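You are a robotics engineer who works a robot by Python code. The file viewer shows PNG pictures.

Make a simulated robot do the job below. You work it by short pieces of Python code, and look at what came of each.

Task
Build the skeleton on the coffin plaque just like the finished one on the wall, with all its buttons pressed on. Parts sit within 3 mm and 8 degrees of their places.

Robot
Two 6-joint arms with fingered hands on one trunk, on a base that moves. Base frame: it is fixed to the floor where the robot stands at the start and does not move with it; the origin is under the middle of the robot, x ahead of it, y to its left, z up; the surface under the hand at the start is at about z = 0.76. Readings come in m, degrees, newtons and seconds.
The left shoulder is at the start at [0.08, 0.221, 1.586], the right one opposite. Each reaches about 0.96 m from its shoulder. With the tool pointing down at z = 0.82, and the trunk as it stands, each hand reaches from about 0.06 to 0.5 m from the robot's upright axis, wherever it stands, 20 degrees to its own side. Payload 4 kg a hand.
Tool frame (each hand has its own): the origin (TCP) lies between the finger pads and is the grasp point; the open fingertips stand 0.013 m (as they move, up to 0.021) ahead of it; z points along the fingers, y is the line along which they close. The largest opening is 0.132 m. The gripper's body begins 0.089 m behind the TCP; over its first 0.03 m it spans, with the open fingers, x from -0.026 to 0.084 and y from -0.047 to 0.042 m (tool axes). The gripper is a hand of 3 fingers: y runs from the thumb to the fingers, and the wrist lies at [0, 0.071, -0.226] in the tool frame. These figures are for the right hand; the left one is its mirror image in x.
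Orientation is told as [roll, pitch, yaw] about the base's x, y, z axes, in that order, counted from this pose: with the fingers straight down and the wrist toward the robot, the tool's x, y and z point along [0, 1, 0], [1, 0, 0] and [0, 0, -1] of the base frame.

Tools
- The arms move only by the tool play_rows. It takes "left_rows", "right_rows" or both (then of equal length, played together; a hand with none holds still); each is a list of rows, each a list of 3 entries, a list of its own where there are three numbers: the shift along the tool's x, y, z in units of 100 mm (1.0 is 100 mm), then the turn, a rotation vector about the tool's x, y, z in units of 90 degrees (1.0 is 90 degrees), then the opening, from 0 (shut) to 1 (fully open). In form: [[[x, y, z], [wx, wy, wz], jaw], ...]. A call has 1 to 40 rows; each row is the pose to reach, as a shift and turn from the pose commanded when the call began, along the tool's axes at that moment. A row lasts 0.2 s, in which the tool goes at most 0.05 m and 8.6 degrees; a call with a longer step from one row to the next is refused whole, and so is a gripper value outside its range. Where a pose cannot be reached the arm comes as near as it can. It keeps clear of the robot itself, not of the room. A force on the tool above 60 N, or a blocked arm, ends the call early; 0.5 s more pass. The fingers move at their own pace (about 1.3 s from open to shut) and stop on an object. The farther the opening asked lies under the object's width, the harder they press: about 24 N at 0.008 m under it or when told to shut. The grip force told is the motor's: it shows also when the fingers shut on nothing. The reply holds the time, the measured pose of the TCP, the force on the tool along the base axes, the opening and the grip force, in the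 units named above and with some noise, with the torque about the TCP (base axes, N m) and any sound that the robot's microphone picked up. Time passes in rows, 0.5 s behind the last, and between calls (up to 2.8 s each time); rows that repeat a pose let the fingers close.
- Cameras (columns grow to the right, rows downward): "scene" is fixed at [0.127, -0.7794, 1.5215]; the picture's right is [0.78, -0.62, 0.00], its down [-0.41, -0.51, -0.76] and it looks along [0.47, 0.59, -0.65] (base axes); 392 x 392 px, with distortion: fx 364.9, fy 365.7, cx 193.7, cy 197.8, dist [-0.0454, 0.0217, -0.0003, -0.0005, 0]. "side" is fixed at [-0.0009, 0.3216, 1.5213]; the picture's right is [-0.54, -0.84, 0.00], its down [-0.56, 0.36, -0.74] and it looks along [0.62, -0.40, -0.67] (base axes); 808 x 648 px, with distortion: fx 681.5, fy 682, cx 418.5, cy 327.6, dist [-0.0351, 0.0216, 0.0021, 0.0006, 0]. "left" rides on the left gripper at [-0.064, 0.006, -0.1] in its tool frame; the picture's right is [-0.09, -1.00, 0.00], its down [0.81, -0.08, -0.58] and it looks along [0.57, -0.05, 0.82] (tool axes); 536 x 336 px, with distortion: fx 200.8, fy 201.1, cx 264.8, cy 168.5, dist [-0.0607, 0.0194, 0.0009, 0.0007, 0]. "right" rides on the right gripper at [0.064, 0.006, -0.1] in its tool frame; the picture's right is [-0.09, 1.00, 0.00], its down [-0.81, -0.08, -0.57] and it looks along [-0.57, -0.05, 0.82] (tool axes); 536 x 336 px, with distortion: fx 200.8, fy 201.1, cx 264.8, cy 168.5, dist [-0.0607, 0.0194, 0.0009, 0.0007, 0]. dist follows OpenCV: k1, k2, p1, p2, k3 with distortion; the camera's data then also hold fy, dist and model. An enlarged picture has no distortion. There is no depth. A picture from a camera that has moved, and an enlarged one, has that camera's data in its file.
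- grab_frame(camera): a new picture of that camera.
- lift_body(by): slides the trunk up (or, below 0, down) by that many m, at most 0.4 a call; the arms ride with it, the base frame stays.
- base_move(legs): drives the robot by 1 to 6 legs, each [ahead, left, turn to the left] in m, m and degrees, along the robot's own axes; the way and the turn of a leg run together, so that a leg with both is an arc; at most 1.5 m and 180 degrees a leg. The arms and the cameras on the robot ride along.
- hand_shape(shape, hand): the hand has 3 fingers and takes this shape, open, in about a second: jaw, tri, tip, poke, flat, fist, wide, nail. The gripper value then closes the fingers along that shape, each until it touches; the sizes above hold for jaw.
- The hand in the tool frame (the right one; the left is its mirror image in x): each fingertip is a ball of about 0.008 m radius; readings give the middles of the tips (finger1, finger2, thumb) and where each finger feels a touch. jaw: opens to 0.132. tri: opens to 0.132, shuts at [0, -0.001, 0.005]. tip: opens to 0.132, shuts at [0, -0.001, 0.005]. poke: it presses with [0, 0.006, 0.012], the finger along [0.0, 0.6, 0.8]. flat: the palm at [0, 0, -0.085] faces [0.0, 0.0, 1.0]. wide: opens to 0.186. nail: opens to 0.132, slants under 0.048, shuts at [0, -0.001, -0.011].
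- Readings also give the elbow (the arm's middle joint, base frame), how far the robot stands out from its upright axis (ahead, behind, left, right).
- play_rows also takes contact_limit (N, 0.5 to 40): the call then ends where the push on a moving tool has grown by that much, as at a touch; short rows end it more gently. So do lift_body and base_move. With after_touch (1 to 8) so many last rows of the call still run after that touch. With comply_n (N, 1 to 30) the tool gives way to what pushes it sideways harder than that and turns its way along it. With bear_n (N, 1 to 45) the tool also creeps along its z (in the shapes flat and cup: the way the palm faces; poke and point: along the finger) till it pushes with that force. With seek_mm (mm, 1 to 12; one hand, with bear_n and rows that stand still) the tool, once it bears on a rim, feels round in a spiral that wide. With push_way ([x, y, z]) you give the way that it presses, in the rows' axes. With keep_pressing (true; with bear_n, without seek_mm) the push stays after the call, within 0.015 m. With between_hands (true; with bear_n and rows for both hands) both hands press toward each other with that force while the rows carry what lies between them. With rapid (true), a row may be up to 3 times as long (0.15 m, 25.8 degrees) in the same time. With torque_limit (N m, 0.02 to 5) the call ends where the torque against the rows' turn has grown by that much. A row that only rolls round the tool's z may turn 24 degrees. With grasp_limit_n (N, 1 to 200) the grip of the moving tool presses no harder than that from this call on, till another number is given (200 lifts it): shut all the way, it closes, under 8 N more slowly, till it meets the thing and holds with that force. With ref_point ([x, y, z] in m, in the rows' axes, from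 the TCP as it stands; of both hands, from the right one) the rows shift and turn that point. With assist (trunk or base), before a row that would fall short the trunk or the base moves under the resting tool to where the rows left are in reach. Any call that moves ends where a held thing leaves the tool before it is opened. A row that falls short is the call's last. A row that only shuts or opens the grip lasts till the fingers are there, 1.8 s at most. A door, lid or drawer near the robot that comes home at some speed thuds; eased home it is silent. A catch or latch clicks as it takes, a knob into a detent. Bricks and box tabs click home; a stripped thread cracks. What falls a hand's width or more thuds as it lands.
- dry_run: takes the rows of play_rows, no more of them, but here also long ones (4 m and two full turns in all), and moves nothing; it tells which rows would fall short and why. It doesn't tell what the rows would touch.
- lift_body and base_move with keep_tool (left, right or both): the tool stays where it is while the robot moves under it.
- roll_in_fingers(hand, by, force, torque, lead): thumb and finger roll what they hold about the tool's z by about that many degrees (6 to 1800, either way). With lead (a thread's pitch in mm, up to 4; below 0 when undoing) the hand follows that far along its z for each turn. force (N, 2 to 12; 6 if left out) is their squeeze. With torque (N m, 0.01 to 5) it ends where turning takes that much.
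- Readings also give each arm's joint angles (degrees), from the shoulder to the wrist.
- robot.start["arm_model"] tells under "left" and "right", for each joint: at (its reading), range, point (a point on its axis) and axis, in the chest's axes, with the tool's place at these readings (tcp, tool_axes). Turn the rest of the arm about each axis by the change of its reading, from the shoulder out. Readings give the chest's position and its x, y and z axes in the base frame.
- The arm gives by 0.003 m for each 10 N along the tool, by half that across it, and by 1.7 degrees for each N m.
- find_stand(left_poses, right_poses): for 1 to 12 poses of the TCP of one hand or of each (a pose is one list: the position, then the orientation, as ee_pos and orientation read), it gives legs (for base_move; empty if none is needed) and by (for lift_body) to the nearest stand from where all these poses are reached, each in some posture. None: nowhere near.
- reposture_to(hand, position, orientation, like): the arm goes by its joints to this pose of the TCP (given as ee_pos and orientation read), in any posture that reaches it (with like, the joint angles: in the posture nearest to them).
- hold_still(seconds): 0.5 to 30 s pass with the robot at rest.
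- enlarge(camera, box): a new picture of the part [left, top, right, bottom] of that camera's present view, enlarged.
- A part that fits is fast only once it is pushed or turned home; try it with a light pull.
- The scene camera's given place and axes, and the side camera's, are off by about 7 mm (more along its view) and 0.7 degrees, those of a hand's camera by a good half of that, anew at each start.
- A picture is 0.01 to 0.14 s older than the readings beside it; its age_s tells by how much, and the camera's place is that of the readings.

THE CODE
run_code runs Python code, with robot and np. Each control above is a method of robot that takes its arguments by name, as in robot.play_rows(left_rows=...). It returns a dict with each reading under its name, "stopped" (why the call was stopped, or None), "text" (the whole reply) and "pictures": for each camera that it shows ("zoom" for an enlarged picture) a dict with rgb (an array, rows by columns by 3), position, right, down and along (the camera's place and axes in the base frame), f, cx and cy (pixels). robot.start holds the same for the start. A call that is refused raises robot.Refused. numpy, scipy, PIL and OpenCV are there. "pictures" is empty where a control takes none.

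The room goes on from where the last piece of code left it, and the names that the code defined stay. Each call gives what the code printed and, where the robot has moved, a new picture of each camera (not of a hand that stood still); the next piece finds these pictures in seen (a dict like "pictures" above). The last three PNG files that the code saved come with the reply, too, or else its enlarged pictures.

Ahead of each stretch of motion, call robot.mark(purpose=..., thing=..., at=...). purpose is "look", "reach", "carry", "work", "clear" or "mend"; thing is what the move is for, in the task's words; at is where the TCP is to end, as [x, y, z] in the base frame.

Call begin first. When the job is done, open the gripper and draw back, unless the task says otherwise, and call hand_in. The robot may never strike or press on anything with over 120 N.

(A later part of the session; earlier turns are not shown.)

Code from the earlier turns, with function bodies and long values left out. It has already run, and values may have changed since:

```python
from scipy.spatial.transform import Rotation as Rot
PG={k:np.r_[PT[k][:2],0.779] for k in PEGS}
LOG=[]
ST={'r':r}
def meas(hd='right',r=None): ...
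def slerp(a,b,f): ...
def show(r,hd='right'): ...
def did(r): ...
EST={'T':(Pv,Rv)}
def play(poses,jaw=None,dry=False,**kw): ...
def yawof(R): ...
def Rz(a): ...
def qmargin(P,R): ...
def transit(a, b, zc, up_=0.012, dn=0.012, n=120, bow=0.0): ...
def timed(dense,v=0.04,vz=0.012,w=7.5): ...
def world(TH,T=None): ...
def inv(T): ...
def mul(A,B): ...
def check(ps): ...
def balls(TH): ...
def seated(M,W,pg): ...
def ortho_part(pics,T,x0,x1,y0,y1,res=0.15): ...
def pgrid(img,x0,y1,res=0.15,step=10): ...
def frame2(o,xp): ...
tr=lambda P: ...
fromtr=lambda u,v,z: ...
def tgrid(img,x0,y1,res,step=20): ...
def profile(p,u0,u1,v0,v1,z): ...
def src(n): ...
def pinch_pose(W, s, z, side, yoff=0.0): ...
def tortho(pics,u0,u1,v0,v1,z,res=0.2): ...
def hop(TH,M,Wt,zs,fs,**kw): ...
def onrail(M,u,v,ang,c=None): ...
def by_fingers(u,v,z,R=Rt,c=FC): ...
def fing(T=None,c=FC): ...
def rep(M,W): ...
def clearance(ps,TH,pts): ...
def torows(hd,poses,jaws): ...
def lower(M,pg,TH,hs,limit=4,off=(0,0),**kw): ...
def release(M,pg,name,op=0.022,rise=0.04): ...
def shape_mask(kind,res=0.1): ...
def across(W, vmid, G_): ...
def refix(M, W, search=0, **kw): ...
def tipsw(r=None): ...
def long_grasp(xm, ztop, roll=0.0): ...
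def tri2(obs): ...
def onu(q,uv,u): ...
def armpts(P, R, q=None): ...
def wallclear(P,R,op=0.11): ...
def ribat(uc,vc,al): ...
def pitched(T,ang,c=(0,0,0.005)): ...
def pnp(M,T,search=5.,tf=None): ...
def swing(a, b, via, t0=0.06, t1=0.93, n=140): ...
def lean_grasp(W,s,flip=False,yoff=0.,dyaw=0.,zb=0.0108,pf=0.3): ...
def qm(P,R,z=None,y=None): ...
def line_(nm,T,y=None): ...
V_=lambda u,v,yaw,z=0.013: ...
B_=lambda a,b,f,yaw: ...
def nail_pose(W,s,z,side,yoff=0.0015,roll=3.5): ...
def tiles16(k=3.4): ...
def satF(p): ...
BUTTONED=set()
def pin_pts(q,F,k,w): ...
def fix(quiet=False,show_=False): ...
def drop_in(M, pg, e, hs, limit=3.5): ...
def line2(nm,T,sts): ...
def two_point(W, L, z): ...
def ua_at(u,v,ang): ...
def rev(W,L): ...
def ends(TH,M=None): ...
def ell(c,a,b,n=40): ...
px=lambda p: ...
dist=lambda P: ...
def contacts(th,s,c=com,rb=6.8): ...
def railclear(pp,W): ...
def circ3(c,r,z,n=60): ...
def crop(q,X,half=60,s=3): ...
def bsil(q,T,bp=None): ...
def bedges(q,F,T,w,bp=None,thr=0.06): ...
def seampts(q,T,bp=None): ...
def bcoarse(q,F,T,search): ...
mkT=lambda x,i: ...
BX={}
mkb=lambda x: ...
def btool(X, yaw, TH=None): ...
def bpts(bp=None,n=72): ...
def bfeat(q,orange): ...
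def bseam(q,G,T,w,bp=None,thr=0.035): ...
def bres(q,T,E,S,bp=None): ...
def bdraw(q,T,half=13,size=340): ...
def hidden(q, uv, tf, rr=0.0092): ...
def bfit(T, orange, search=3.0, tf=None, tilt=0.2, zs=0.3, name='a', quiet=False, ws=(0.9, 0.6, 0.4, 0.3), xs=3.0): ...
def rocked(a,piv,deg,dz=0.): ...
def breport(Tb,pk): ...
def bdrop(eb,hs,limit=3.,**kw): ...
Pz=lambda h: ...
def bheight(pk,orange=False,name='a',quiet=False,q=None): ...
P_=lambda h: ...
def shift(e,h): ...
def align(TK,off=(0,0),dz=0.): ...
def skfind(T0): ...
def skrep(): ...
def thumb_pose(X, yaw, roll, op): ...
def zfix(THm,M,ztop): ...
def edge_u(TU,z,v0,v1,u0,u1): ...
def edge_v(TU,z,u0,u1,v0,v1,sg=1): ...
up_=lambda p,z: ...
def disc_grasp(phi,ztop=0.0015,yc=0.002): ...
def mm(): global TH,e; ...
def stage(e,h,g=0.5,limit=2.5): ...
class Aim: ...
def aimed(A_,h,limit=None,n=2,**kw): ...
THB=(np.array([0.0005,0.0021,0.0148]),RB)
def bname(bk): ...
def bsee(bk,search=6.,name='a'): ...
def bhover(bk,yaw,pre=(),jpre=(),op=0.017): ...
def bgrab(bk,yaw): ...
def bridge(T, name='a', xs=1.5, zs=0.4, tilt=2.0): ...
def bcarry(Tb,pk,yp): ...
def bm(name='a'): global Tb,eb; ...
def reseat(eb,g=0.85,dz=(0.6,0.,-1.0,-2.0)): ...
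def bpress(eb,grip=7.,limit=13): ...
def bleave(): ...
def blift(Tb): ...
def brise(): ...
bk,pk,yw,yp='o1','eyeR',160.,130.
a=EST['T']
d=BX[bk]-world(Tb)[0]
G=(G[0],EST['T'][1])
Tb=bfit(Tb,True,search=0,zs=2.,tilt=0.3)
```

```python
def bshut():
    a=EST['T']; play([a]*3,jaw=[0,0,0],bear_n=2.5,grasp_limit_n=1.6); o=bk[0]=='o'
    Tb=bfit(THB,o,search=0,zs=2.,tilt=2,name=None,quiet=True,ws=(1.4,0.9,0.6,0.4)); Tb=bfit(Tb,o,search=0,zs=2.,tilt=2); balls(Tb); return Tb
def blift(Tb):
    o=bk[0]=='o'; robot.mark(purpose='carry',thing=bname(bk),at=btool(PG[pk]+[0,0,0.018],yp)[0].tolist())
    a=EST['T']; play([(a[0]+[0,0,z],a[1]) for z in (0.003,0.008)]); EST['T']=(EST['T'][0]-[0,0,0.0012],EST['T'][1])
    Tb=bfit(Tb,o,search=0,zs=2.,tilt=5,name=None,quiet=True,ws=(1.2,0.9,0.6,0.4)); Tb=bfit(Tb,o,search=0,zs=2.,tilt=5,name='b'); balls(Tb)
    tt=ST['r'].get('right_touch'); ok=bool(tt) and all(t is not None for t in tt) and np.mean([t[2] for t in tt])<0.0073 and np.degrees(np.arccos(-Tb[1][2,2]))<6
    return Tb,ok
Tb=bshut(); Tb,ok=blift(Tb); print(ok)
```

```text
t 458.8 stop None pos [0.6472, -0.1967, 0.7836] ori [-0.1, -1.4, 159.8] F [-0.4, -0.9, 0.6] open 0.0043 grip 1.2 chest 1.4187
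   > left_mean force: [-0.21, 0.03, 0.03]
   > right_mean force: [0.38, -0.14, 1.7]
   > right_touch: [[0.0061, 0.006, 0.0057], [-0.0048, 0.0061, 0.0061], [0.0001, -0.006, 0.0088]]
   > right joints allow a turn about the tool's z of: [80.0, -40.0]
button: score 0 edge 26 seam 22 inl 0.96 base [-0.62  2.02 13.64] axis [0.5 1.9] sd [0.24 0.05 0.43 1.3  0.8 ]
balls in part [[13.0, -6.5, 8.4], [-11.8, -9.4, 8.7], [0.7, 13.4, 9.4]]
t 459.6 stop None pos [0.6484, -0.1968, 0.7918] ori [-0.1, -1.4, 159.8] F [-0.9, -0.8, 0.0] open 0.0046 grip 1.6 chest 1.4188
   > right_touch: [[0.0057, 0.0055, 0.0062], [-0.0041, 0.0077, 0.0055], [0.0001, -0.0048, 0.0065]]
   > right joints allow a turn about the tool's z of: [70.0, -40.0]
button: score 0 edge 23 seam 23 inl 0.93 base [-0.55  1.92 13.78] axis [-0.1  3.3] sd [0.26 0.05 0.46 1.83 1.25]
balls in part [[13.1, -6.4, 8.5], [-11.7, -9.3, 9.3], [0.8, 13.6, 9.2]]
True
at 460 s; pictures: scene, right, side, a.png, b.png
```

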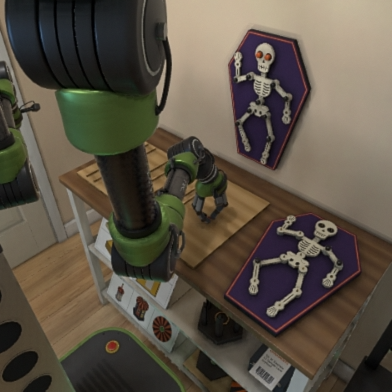

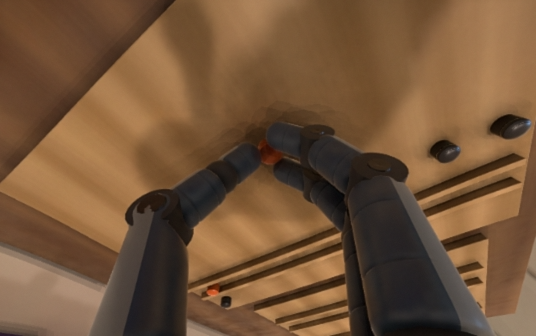

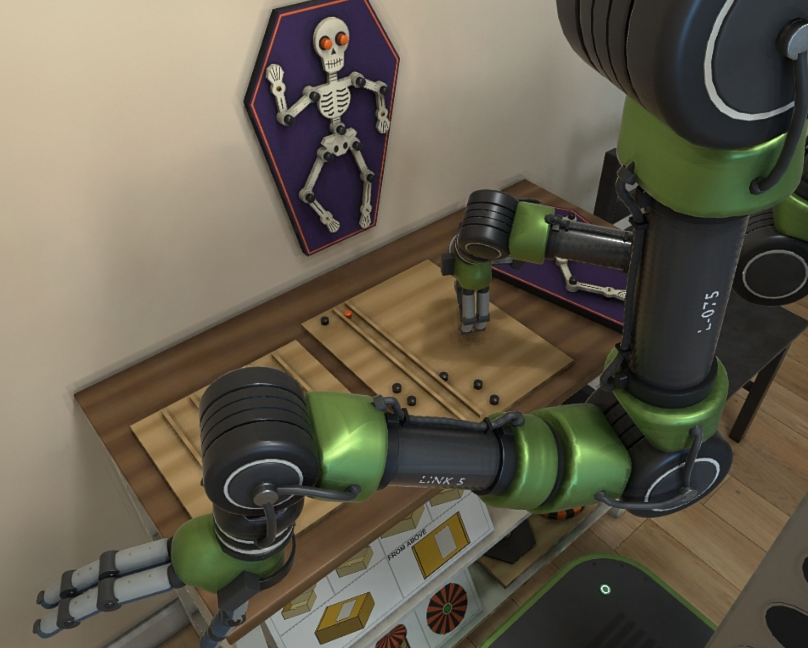

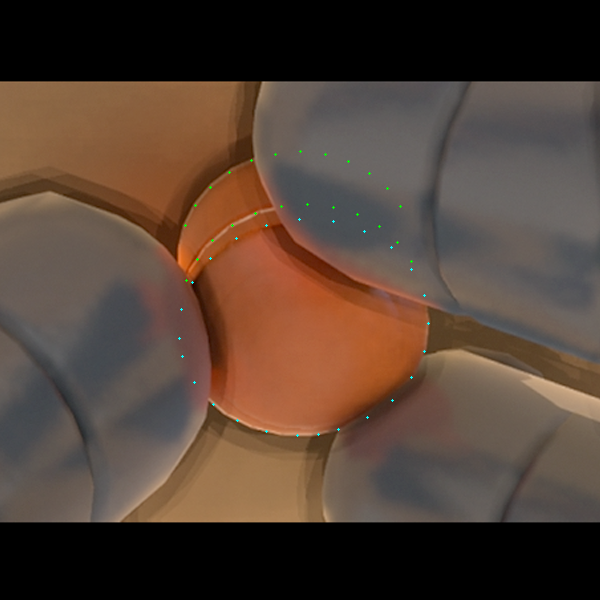

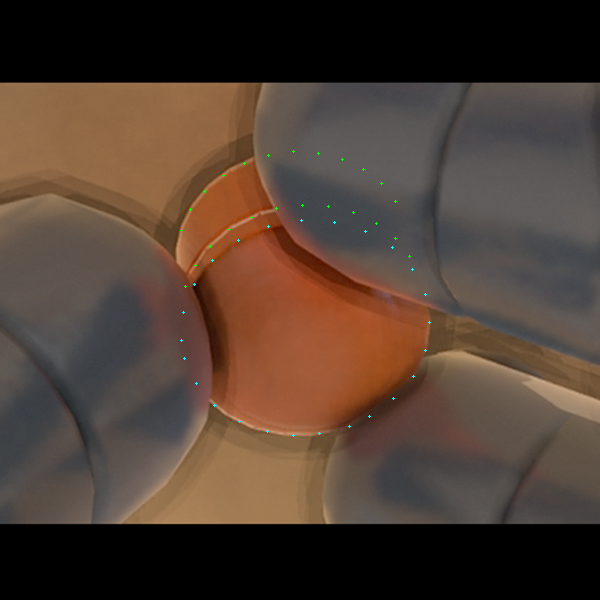

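```python
def bcarry(Tb,pk,yp,h=0.0315):
    b=btool(PG[pk]+[0,0,h],yp,Tb); a=EST['T']; zc=b[0][2]+0.008
    ps=timed(transit(a,b,zc),v=0.042); check(ps); robot.mark(purpose='carry',thing=bname(bk),at=(b[0]-[0,0,h-0.018]).tolist())
    play(ps); fix(); Tb=bridge(Tb); return Tb,breport(Tb,pk)
Tb=(Tb[0],Tb[1]@Rot.from_rotvec(np.radians([0.0,0,0])).as_matrix())
Tb,eb=bcarry(Tb,pk,yp)
```

```text
rows 14 margin 36.8 end 49.8 max tilt 3.3 | every row is in reach
t 462.8 stop None pos [0.8725, -0.4591, 0.8255] ori [-0.4, -3.4, 130.1] F [0.2, 0.1, 0.6] open 0.0046 grip 1.5 chest 1.4198
   > right_touch: [[0.0059, 0.0055, 0.0058], [-0.0059, 0.0067, 0.007], [-0.0003, -0.0042, 0.0061]]
   > right joints allow a turn about the tool's z of: [60.0, -40.0]
fix: lines [0, 3, 4, 5] pegs ['elL', 'shL'] parts ['faL', 'rib', 'sk', 'uaL', 'uaR'] med 0.2 sd [0.09 0.07 0.04] pose [ 0.8701 -0.4587  0.8249] [ -0.53  -3.14 130.06] vs est [1.17 0.63 1.74]
ridge fit n 23 inl 0.96 base [-0.69  1.94 13.78] axis [-0.3  3.3] change [-0.15 -0.02  0.01 -0.01 -0.11]
button base vs pin [ 1.36  0.76 33.25] tilt [-0.3 -0. ]
at 463 s; pictures: scene, right, side, a.png
```

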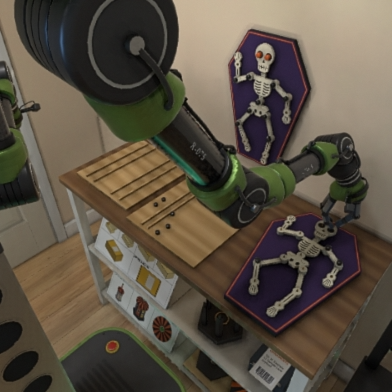

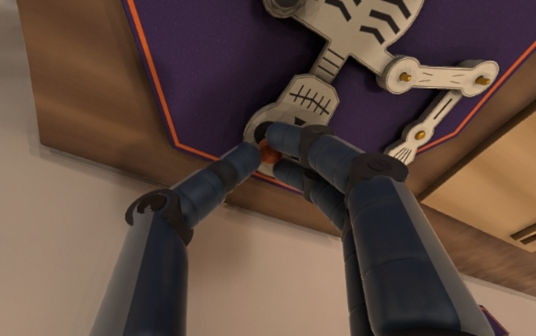

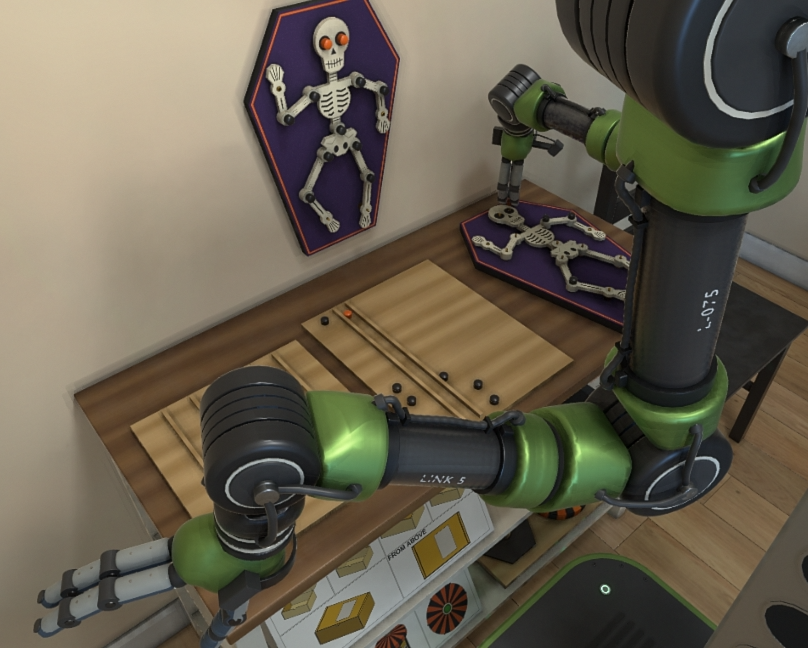

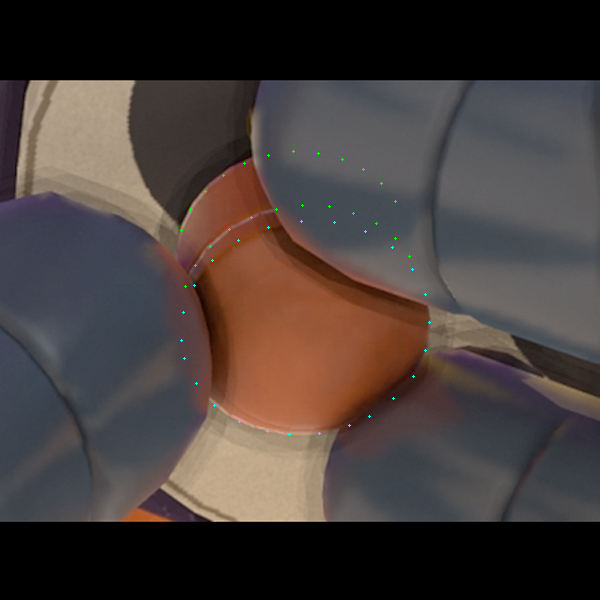

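```python
stage(eb,20.8,g=0.8); bm()
```

```text
t 463.9 stop None pos [0.8717, -0.4601, 0.8125] ori [-0.5, -3.3, 130.1] F [0.4, -0.5, 0.3] open 0.0042 grip 1.4 chest 1.4198
   > right_touch: [[0.0057, 0.0054, 0.009], -, [0.0007, -0.0035, 0.0079]]
   > right joints allow a turn about the tool's z of: [50.0, -40.0]
ridge fit n 6 inl 0.67 base [-0.74  1.5  13.64] axis [-1.4  3.6] change [-0.17  0.41  0.11  0.31 -1.15]
button base vs pin [ 0.49 -0.12 21.57] tilt [0.3 1. ]
at 464 s; pictures: scene, right, side, a.png
```

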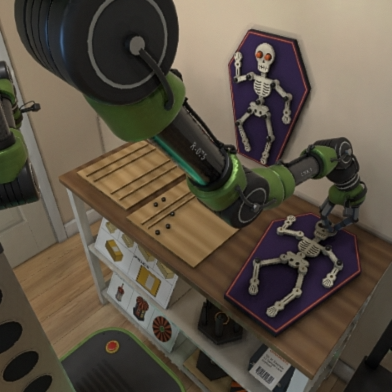

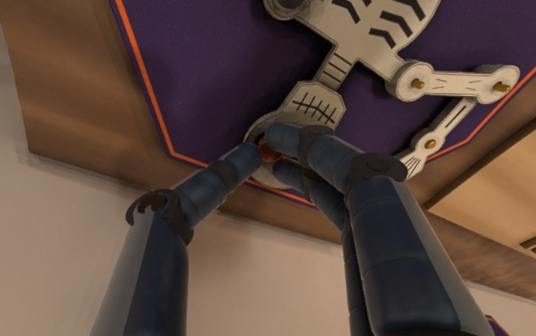

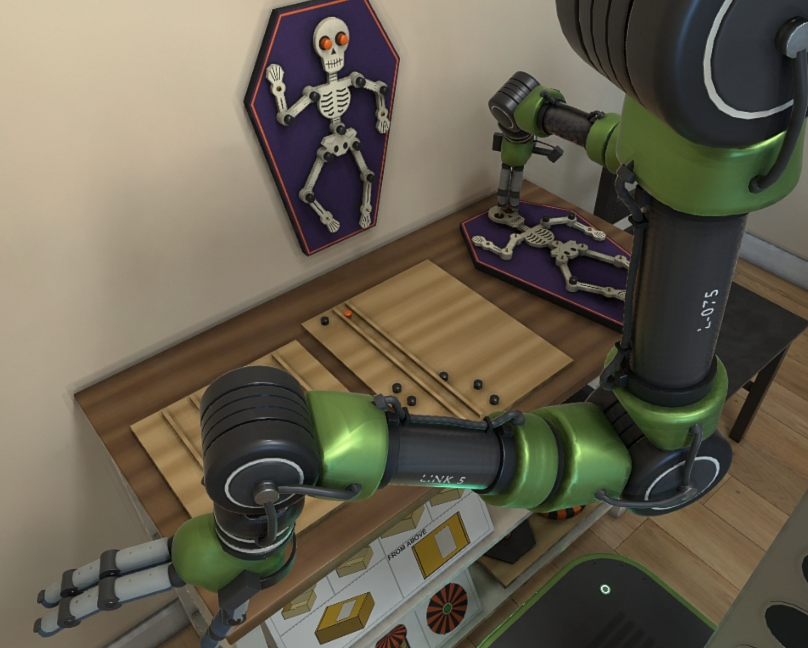

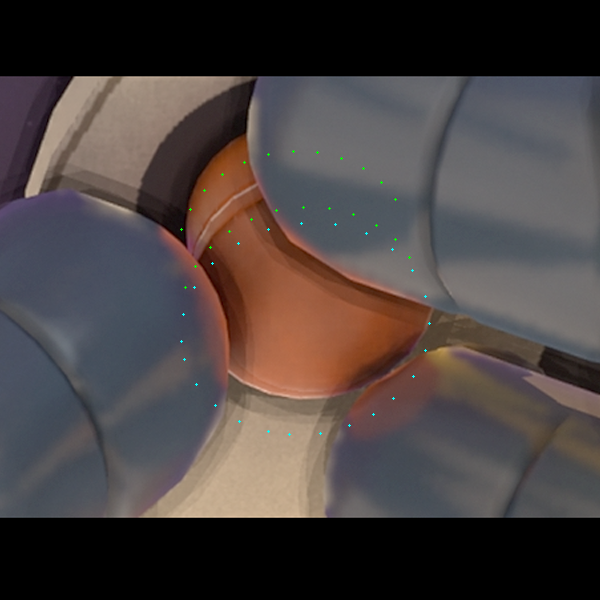

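```python
for dz,dx in ((3.,0),(1.5,1.2),(0,2.2)):
    T0=(np.array([-0.7+dx,2.4,13.8+dz])/1000,Tb[1])
    T1=bfit(T0,True,search=0,zs=2.,tilt=8,name=None,quiet=True,ws=(1.2,0.9,0.6,0.4)); T1=bfit(T1,True,search=0,zs=2.,tilt=8,name='b'); breport(T1,pk); balls(T1)
h,_=bheight(pk,True,name='c'); print(ST['r']['right_fingertips'])
```

```text
button: score 0 edge 18 seam 9 inl 1.0 base [-0.3   2.16 16.52] axis [-0.2  2.9] sd [0.72 0.1  1.15 3.59 2.57]
button base vs pin [-0.35  0.23 18.73] tilt [-0.2 -0.3]
balls in part [[12.9, -5.4, 12.0], [-12.4, -7.1, 12.8], [0.4, 12.0, 12.3]]
button: score 0 edge 19 seam 10 inl 1.0 base [ 0.11  2.1  16.01] axis [-1.3  3.2] sd [0.78 0.11 1.19 3.39 2.58]
button base vs pin [-0.61 -0.1  19.23] tilt [0.5 0.6]
balls in part [[12.8, -5.5, 11.2], [-12.6, -7.1, 12.6], [0.3, 12.0, 11.8]]
button: score 0 edge 18 seam 10 inl 1.0 base [ 1.24  1.86 14.54] axis [-3.   5.7] sd [0.59 0.11 0.84 3.   2.17]
button base vs pin [-1.28 -1.07 20.67] tilt [0.1 3.6]
balls in part [[11.9, -5.4, 9.7], [-13.5, -6.9, 11.9], [-0.6, 12.1, 9.8]]
eyeR button base height 18.4 side -0.4 score 0.02
[[0.0126, 0.0082, 0.0048], [-0.0128, 0.0099, 0.0041], [0.0001, -0.0092, 0.0036]]
at 464 s; pictures: b.png, c.png
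```

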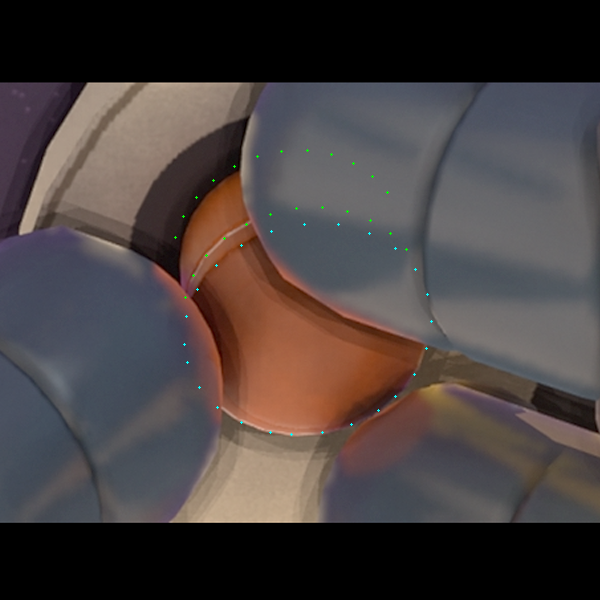

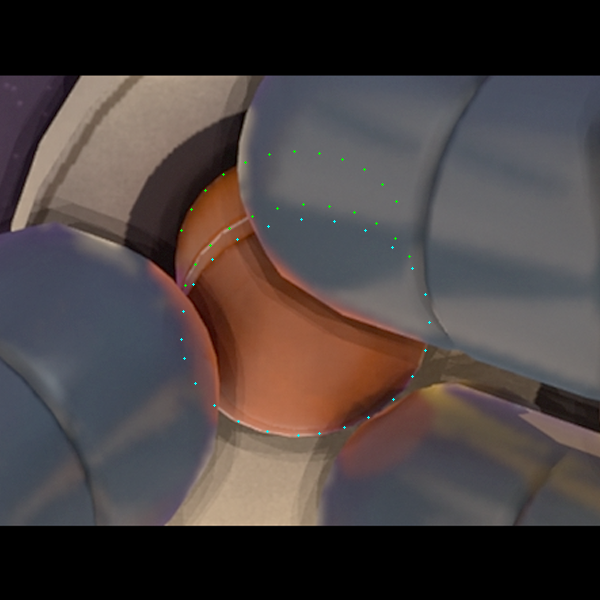

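```python
def bsnap(dz=0.002,F=17,n=8):
    a=EST['T']; P=np.r_[(PG[pk]-a[1]@[0,0.003,0.0165])[:2],a[0][2]+dz]+[-0.0008,0,0]; print('shift',np.round((P-a[0])*1000,2))
    robot.mark(purpose='work',thing=bname(bk),at=[P[0],P[1],0.8135])
    r=play([(P,a[1])]*n,jaw=[0]*n,bear_n=F,grasp_limit_n=200); return 'snap' in r['text']
print(bsnap())
```

```text
shift [ 0.32 -0.69  2.  ]
t 466.2 stop None pos [0.8743, -0.463, 0.8078] ori [-0.7, -2.7, 130.1] F [0.2, -8.6, 15.7] open 0.0016 grip 15.9 chest 1.4191
   > left_mean force: [-0.23, 0.14, -0.05]
   > right_mean force: [0.28, -6.3, 12.97]
   > right_touch: [[0.0073, 0.0043, 0.0072], [-0.0058, 0.0035, 0.003], [0.0, -0.0011, 0.0059]]
   > right joints allow a turn about the tool's z of: [40.0, -40.0]
   > heard: snap
True
at 466 s; pictures: scene, right, side
```

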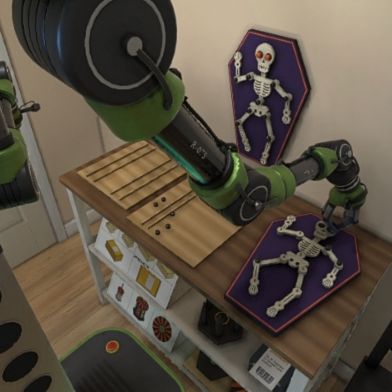

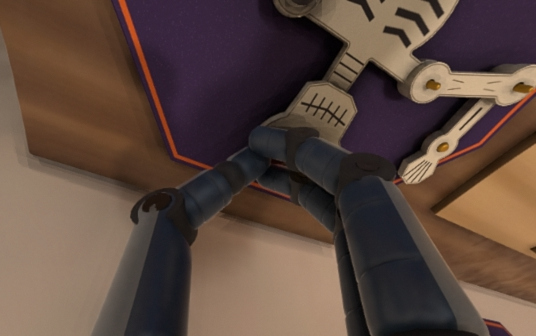

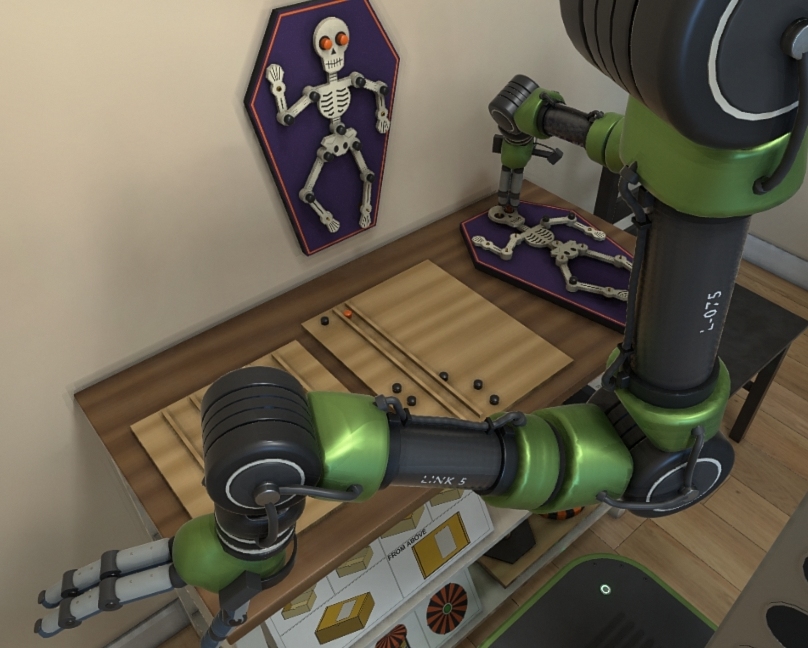

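```python
def brise():
    a=EST['T']; m0=meas(); BUTTONED.add(pk); robot.mark(purpose='clear',thing=bname(bk),at=(a[0]+[0,0,0.018]).tolist())
    play([(a[0]-a[1][:,2]*z,a[1]) for z in (0.009,0.019,0.028)],jaw=[0.008,0.017,0.017],grasp_limit_n=200); EST['T']=(a[0]+meas()[0]-m0[0],meas()[1]); fix(); print('reading-true',np.round((meas()[0]-EST['T'][0])*1000,1)); return bheight(pk,bk[0]=='o',name='c')[0]
EST['T']=(EST['T'][0],EST['T'][1]); brise()
for k,ys in (('b4',(160,170,180)),('b5',(150,160,170,180))):
    print(k,[(y,round(qmargin(*btool(BX[k],y)),1)) for y in ys])
for k in ('knR','hipR','hipL','sp','shL','elL','eyeL'):
    print(k,[(y,round(qmargin(*btool(PG[k]+[0,0,0.02],y)),1)) for y in (100,115,130,145,160)])
```

```text
t 467.6 stop None pos [0.8745, -0.4613, 0.8267] ori [-0.7, -3.2, 130.1] F [0.1, 0.0, -0.6] open 0.0178 grip 0.0 chest 1.4203
   > right joints allow a turn about the tool's z of: [60.0, -40.0]
fix: lines [0, 3, 4, 5] pegs ['elL', 'shL'] parts ['faL', 'rib', 'sk', 'uaL', 'uaR'] med 0.32 sd [0.09 0.07 0.05] pose [ 0.8708 -0.4609  0.827 ] [ -0.5   -2.91 129.87] vs est [-0.83 -0.41 -0.27]
reading-true [ 3.7 -0.4 -0.3]
eyeR button base height 18.95 side -0.6 score 0.103
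b4 [(160, np.float64(32.0)), (170, np.float64(38.3)), (180, np.float64(44.5))]
b5 [(150, np.float64(22.5)), (160, np.float64(28.7)), (170, np.float64(35.1)), (180, np.float64(41.5))]
knR [(100, np.float64(29.9)), (115, np.float64(39.3)), (130, np.float64(38.7)), (145, np.float64(20.7)), (160, np.float64(0.1))]
hipR [(100, np.float64(27.3)), (115, np.float64(36.4)), (130, np.float64(44.7)), (145, np.float64(28.1)), (160, np.float64(8.9))]
hipL [(100, np.float64(22.3)), (115, np.float64(31.5)), (130, np.float64(40.5)), (145, np.float64(36.9)), (160, np.float64(19.0))]
sp [(100, np.float64(25.6)), (115, np.float64(34.6)), (130, np.float64(43.3)), (145, np.float64(33.4)), (160, np.float64(15.0))]
shL [(100, np.float64(25.7)), (115, np.float64(34.2)), (130, np.float64(42.7)), (145, np.float64(40.7)), (160, np.float64(23.0))]
elL [(100, np.float64(21.1)), (115, np.float64(29.7)), (130, np.float64(38.4)), (145, np.float64(45.9)), (160, np.float64(29.3))]
eyeL [(100, np.float64(31.0)), (115, np.float64(42.0)), (130, np.float64(49.8)), (145, np.float64(40.7)), (160, np.float64(21.8))]
at 468 s; pictures: scene, right, side, c.png
```

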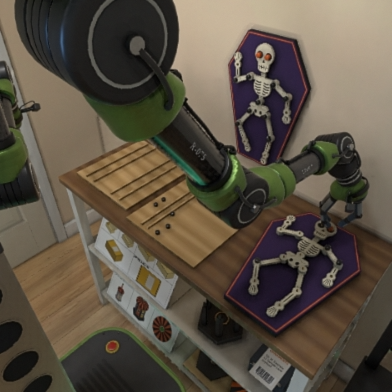

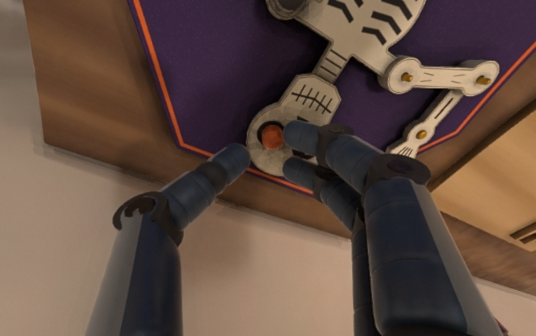

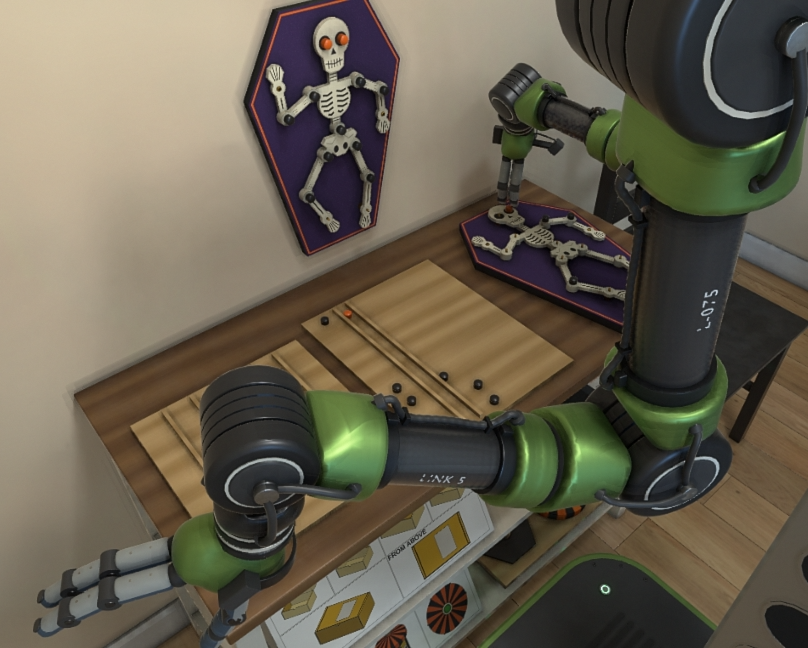

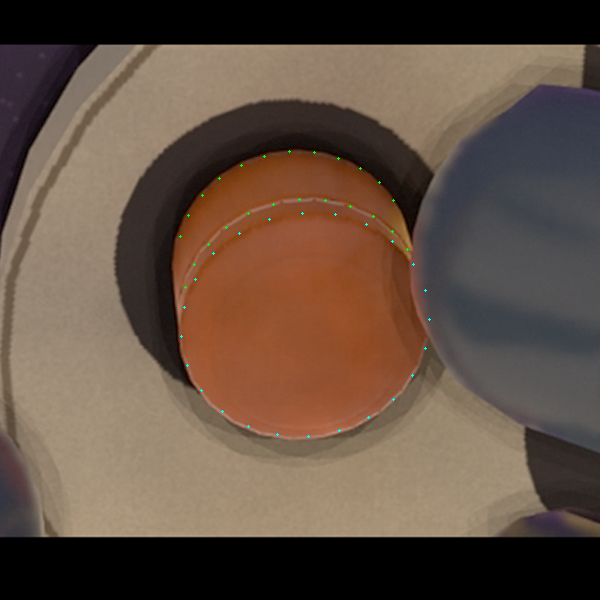

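```python
def bgrab(bk,yaw):
    G=btool(BX[bk],yaw); G=(G[0],EST['T'][1])
    r=play([(G[0]+[0,0,z],G[1]) for z in (0.011,0.005,0.001,-0.002,-0.0045,-0.007)],jaw=[0.017,0.017,0.014,0.014,0.014,0.014],contact_limit=2.5)
    if not r['stopped']: print('NO TOUCH'); return None
    return bshut()
bk,pk,yw,yp='b4','knR',170.,118.
Tb=bhover(bk,yw)
```

```text
rows 15 margin 32.2 end 36.0 max tilt 2.9 | every row is in reach
t 471.0 stop None pos [0.5394, -0.1395, 0.8043] ori [-0.2, -1.7, 170.3] F [-0.4, 0.4, -0.5] open 0.0172 grip 0.1 chest 1.4198
   > right joints allow a turn about the tool's z of: [60.0, -50.0]
button: score 0 edge 72 seam 59 inl 0.98 base [-0.32 -1.53 35.68] axis [-0.1  1.3] sd [0.04 0.14 0.33 0.17 0.19]
hand is off by [-3.25 -0.26  3.95]
at 471 s; pictures: scene, right, side, a.png
```

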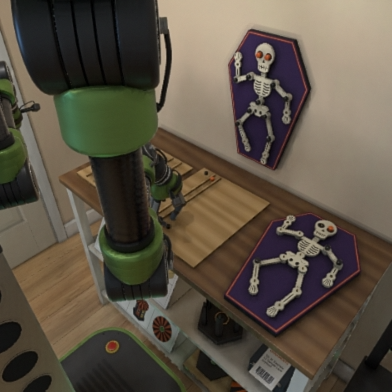

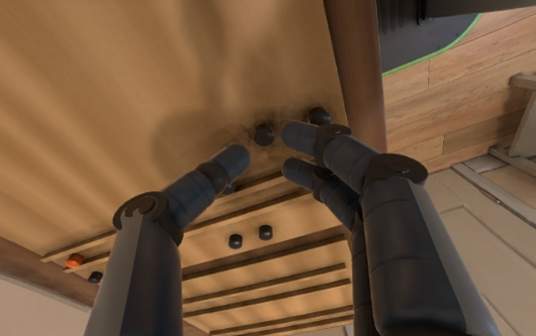

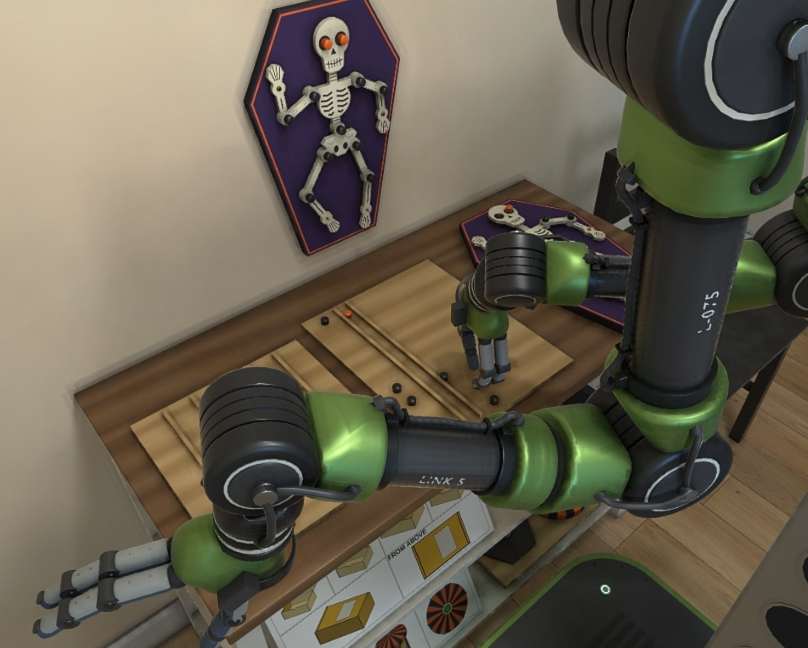

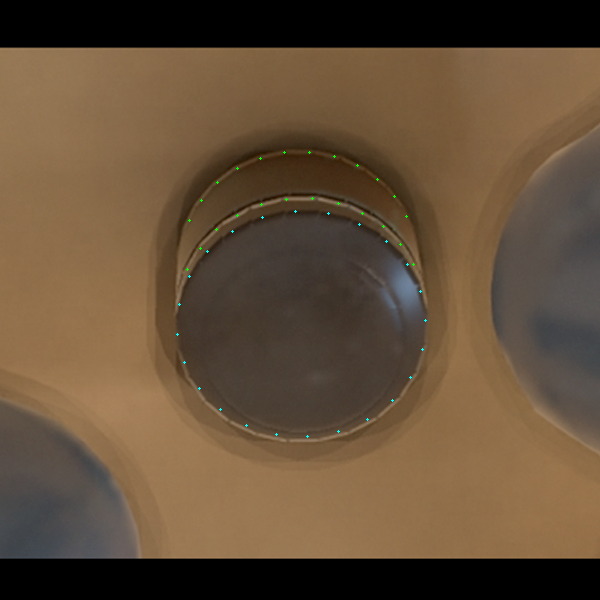

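```python
Tb=bgrab(bk,yw)
if Tb is not None:
    Tb,ok=blift(Tb); print(ok)
    if ok: Tb,eb=bcarry(Tb,pk,yp)
```

```text
t 472.9 stop stopped in row 6 (right hand): the force on the tool changed by as much as was asked; the commanded pose now lies on the row's line, as far along as the tool got pos [0.5438, -0.139, 0.7842] ori [-0.3, -1.6, 170.3] F [-1.3, -0.3, 2.3] open 0.0134 grip 0.0 chest 1.4197
   > right_touch: [-, -, [0.0007, -0.0156, 0.0155]]
   > right joints allow a turn about the tool's z of: [60.0, -50.0]
   > stopped in row 6 (right hand): the force on the tool changed by as much as was asked; the commanded pose now lies on the row's line, as far along as the tool got
t 474.3 stop None pos [0.5437, -0.1389, 0.7848] ori [-0.3, -1.6, 170.3] F [0.7, -0.3, 2.8] open 0.0002 grip 1.9 chest 1.4198
   > left_mean force: [0.13, -0.21, -0.32]
   > right_mean force: [0.57, -0.33, 3.26]
   > right_touch: [[0.0058, 0.0072, 0.0063], [-0.0064, 0.007, 0.0067], [0.0003, -0.0062, 0.0102]]
   > right joints allow a turn about the tool's z of: [60.0, -50.0]
button: score 0 edge 22 seam 24 inl 1.0 base [-1.06  3.11 16.58] axis [-0.6  1.2] sd [0.33 0.07 0.59 1.2  0.69]
balls in part [[13.3, -7.3, 10.1], [-10.3, -5.8, 10.7], [1.0, 12.6, 11.1]]
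t 475.2 stop None pos [0.5423, -0.1405, 0.7914] ori [-0.3, -1.6, 170.3] F [-0.4, 0.0, 0.6] open 0.0005 grip 1.6 chest 1.4198
   > right_touch: [[0.0059, 0.007, 0.0074], [-0.0059, 0.0073, 0.0072], [0.0004, -0.0036, 0.0062]]
   > right joints allow a turn about the tool's z of: [60.0, -50.0]
button: score 0 edge 21 seam 19 inl 1.0 base [-0.31  3.76 15.81] axis [-2.9 -2.9] sd [0.4  0.1  0.66 1.79 0.96]
balls in part [[12.9, -6.8, 10.0], [-10.7, -5.9, 10.0], [0.6, 12.5, 11.2]]
True
rows 15 margin 32.4 end 39.4 max tilt 4.1 | every row is in reach
t 478.6 stop None pos [0.6389, -0.5317, 0.8278] ori [-3.0, 3.0, 118.1] F [-0.1, 0.2, 0.4] open 0.0005 grip 2.1 chest 1.4198
   > right_touch: [[0.0061, 0.0071, 0.0072], [-0.0057, 0.0066, 0.007], [0.0003, -0.0026, 0.0078]]
   > right joints allow a turn about the tool's z of: [70.0, -40.0]
fix: lines [1, 3] pegs ['anL', 'anR', 'eyeL', 'hipR', 'shL', 'sp'] parts ['faL', 'pel', 'shL', 'shR', 'sk', 'thR', 'uaR'] med 0.24 sd [0.06 0.07 0.07] pose [ 0.6354 -0.5306  0.8278] [ -3.     3.1  117.72] vs est [-0.13 -0.29  2.45]
ridge fit n 12 inl 1.0 base [-0.22  3.68 15.8 ] axis [-3.4 -2.5] change [ 0.04  0.03  0.    0.4  -0.52]
button base vs pin [-0.1  -0.43 33.95] tilt [0.1 0.7]
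at 479 s; pictures: scene, right, side, b.png, a.png
```

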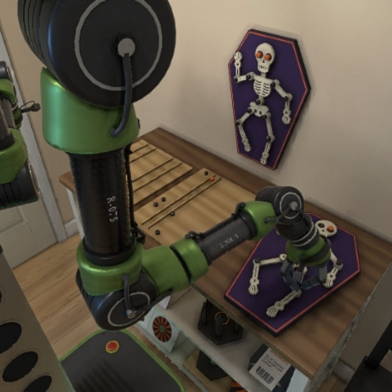

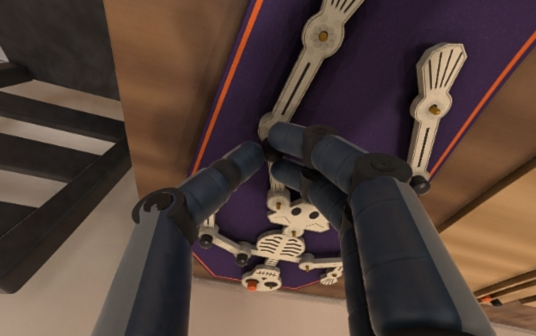

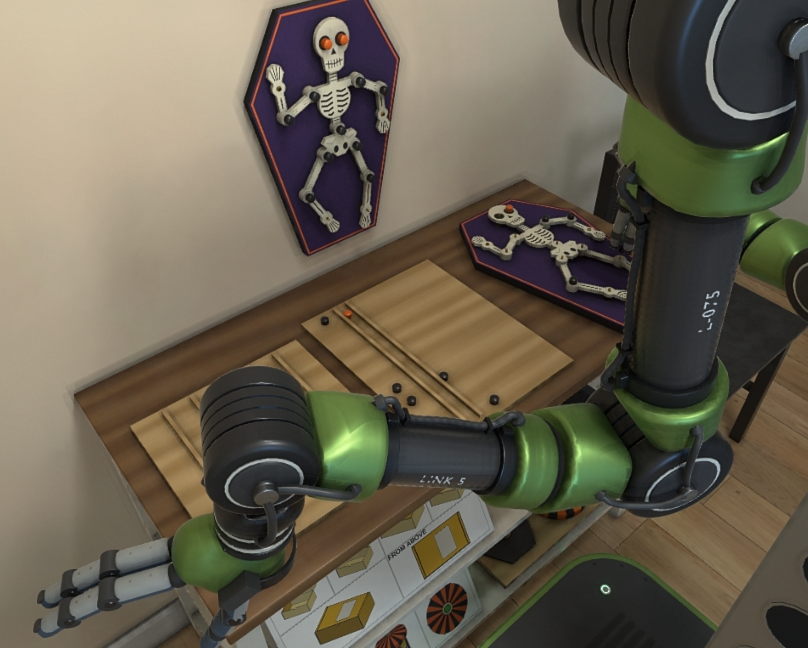

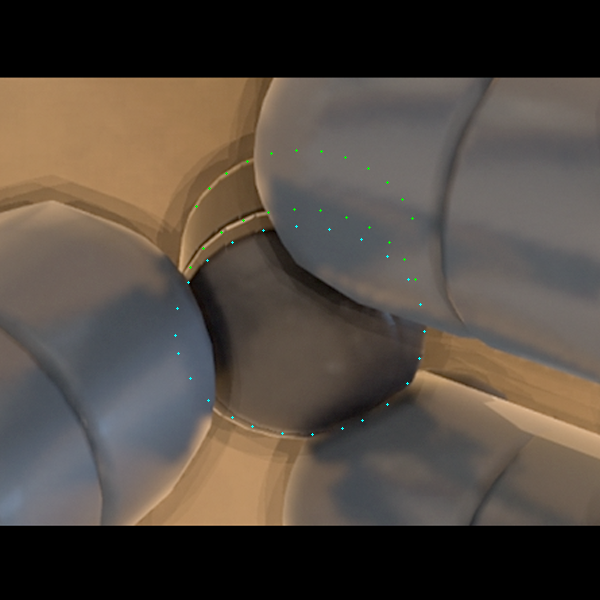

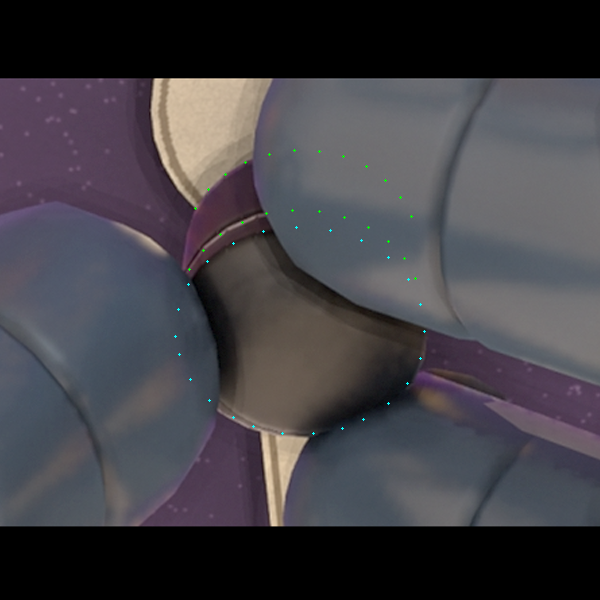

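```python
stage(eb,20.8,g=0.8); bm()
```

```text
t 479.7 stop None pos [0.6378, -0.532, 0.8137] ori [-3.0, 3.0, 118.1] F [0.2, -0.1, 0.6] open 0.0005 grip 1.7 chest 1.4198
   > right_touch: [[0.006, 0.0068, 0.0067], [-0.0062, 0.0075, 0.0065], [-0.0001, -0.0033, 0.0077]]
   > right joints allow a turn about the tool's z of: [70.0, -40.0]
ridge fit n 12 inl 0.92 base [ 0.01  4.   15.81] axis [-4.3 -2. ] change [ 0.14 -0.37 -0.04  0.46 -0.87]
button base vs pin [-0.68 -1.01 19.79] tilt [0.6 1.7]
at 480 s; pictures: scene, right, side, a.png
```

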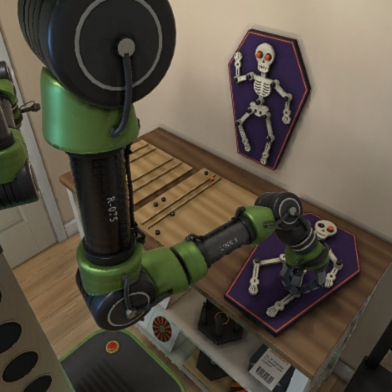

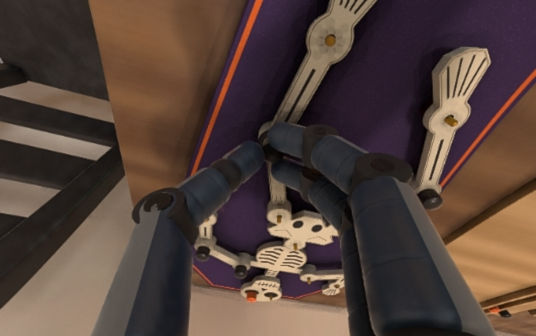

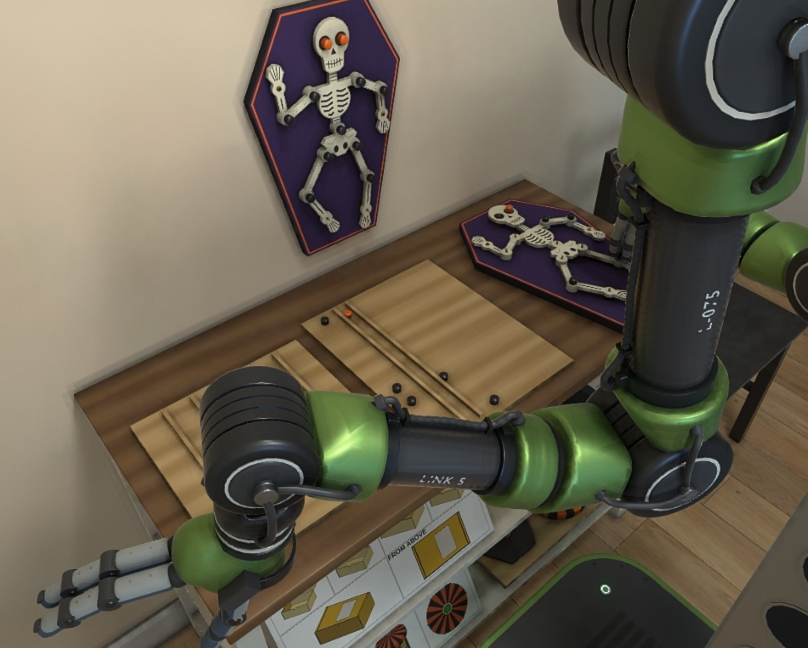

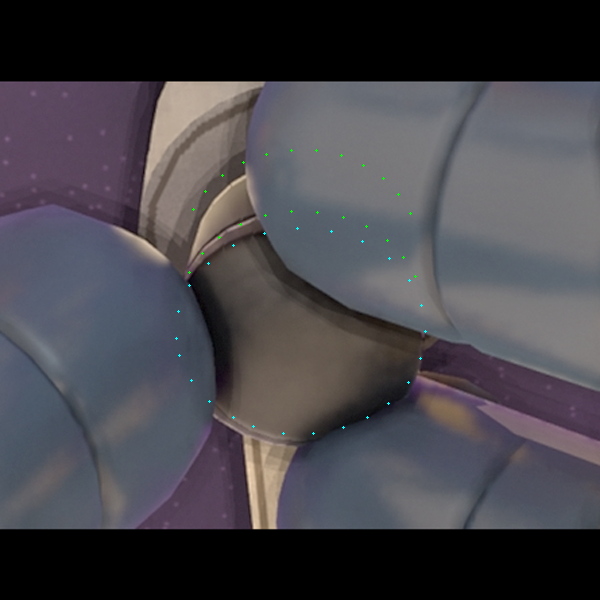

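```python
def bset(F=16):
    a=EST['T']; R=btool(PG[pk],yawof(a[1]))[1]; P=np.r_[(PG[pk]-R@[0,0.003,0.018])[:2],PG[pk][2]+0.0395]+[-0.0006,0,0]
    robot.mark(purpose='work',thing=bname(bk),at=[P[0],P[1],0.814])
    play([(a[0]+[0,0,0.0004],a[1]),slerp(a,(P,R),0.6),(P,R)],jaw=[0.010]*3,grasp_limit_n=200); fix(quiet=True); h=bheight(pk,bk[0]=='o',name='c')[0]; print('hand off',np.round((EST['T'][0]-P)*1000,2))
    if h>21.5: return False
    r=play([((P+np.r_[EST['T'][0][:2],P[2]])/2*[1,1,0]+[0,0,EST['T'][0][2]],EST['T'][1])]*8,jaw=[0]*8,bear_n=F); return 'snap' in r['text']
print(bset())
```

```text
t 481.3 stop None pos [0.6376, -0.531, 0.817] ori [0.3, -1.4, 118.0] F [1.0, 0.1, 0.6] open 0.0102 grip 0.0 chest 1.4198
   > right joints allow a turn about the tool's z of: [60.0, -40.0]
knR button base height 17.95 side -0.0 score 0.191
hand off [-0.51 -0.01 -0.07]
t 483.5 stop None pos [0.6386, -0.5312, 0.8134] ori [0.2, -1.3, 118.1] F [-1.9, -2.0, 14.5] open 0.0 grip 4.6 chest 1.4195
   > left_mean force: [0.1, 0.23, -0.01]
   > right_mean force: [-2.04, -1.76, 13.8]
   > right_touch: [[0.0071, 0.004, 0.0109], [-0.0061, 0.0047, 0.01], [0.0003, -0.0017, 0.0081]]
   > right joints allow a turn about the tool's z of: [60.0, -40.0]
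   > heard: snap
True
at 483 s; pictures: scene, right, side, c.png
```

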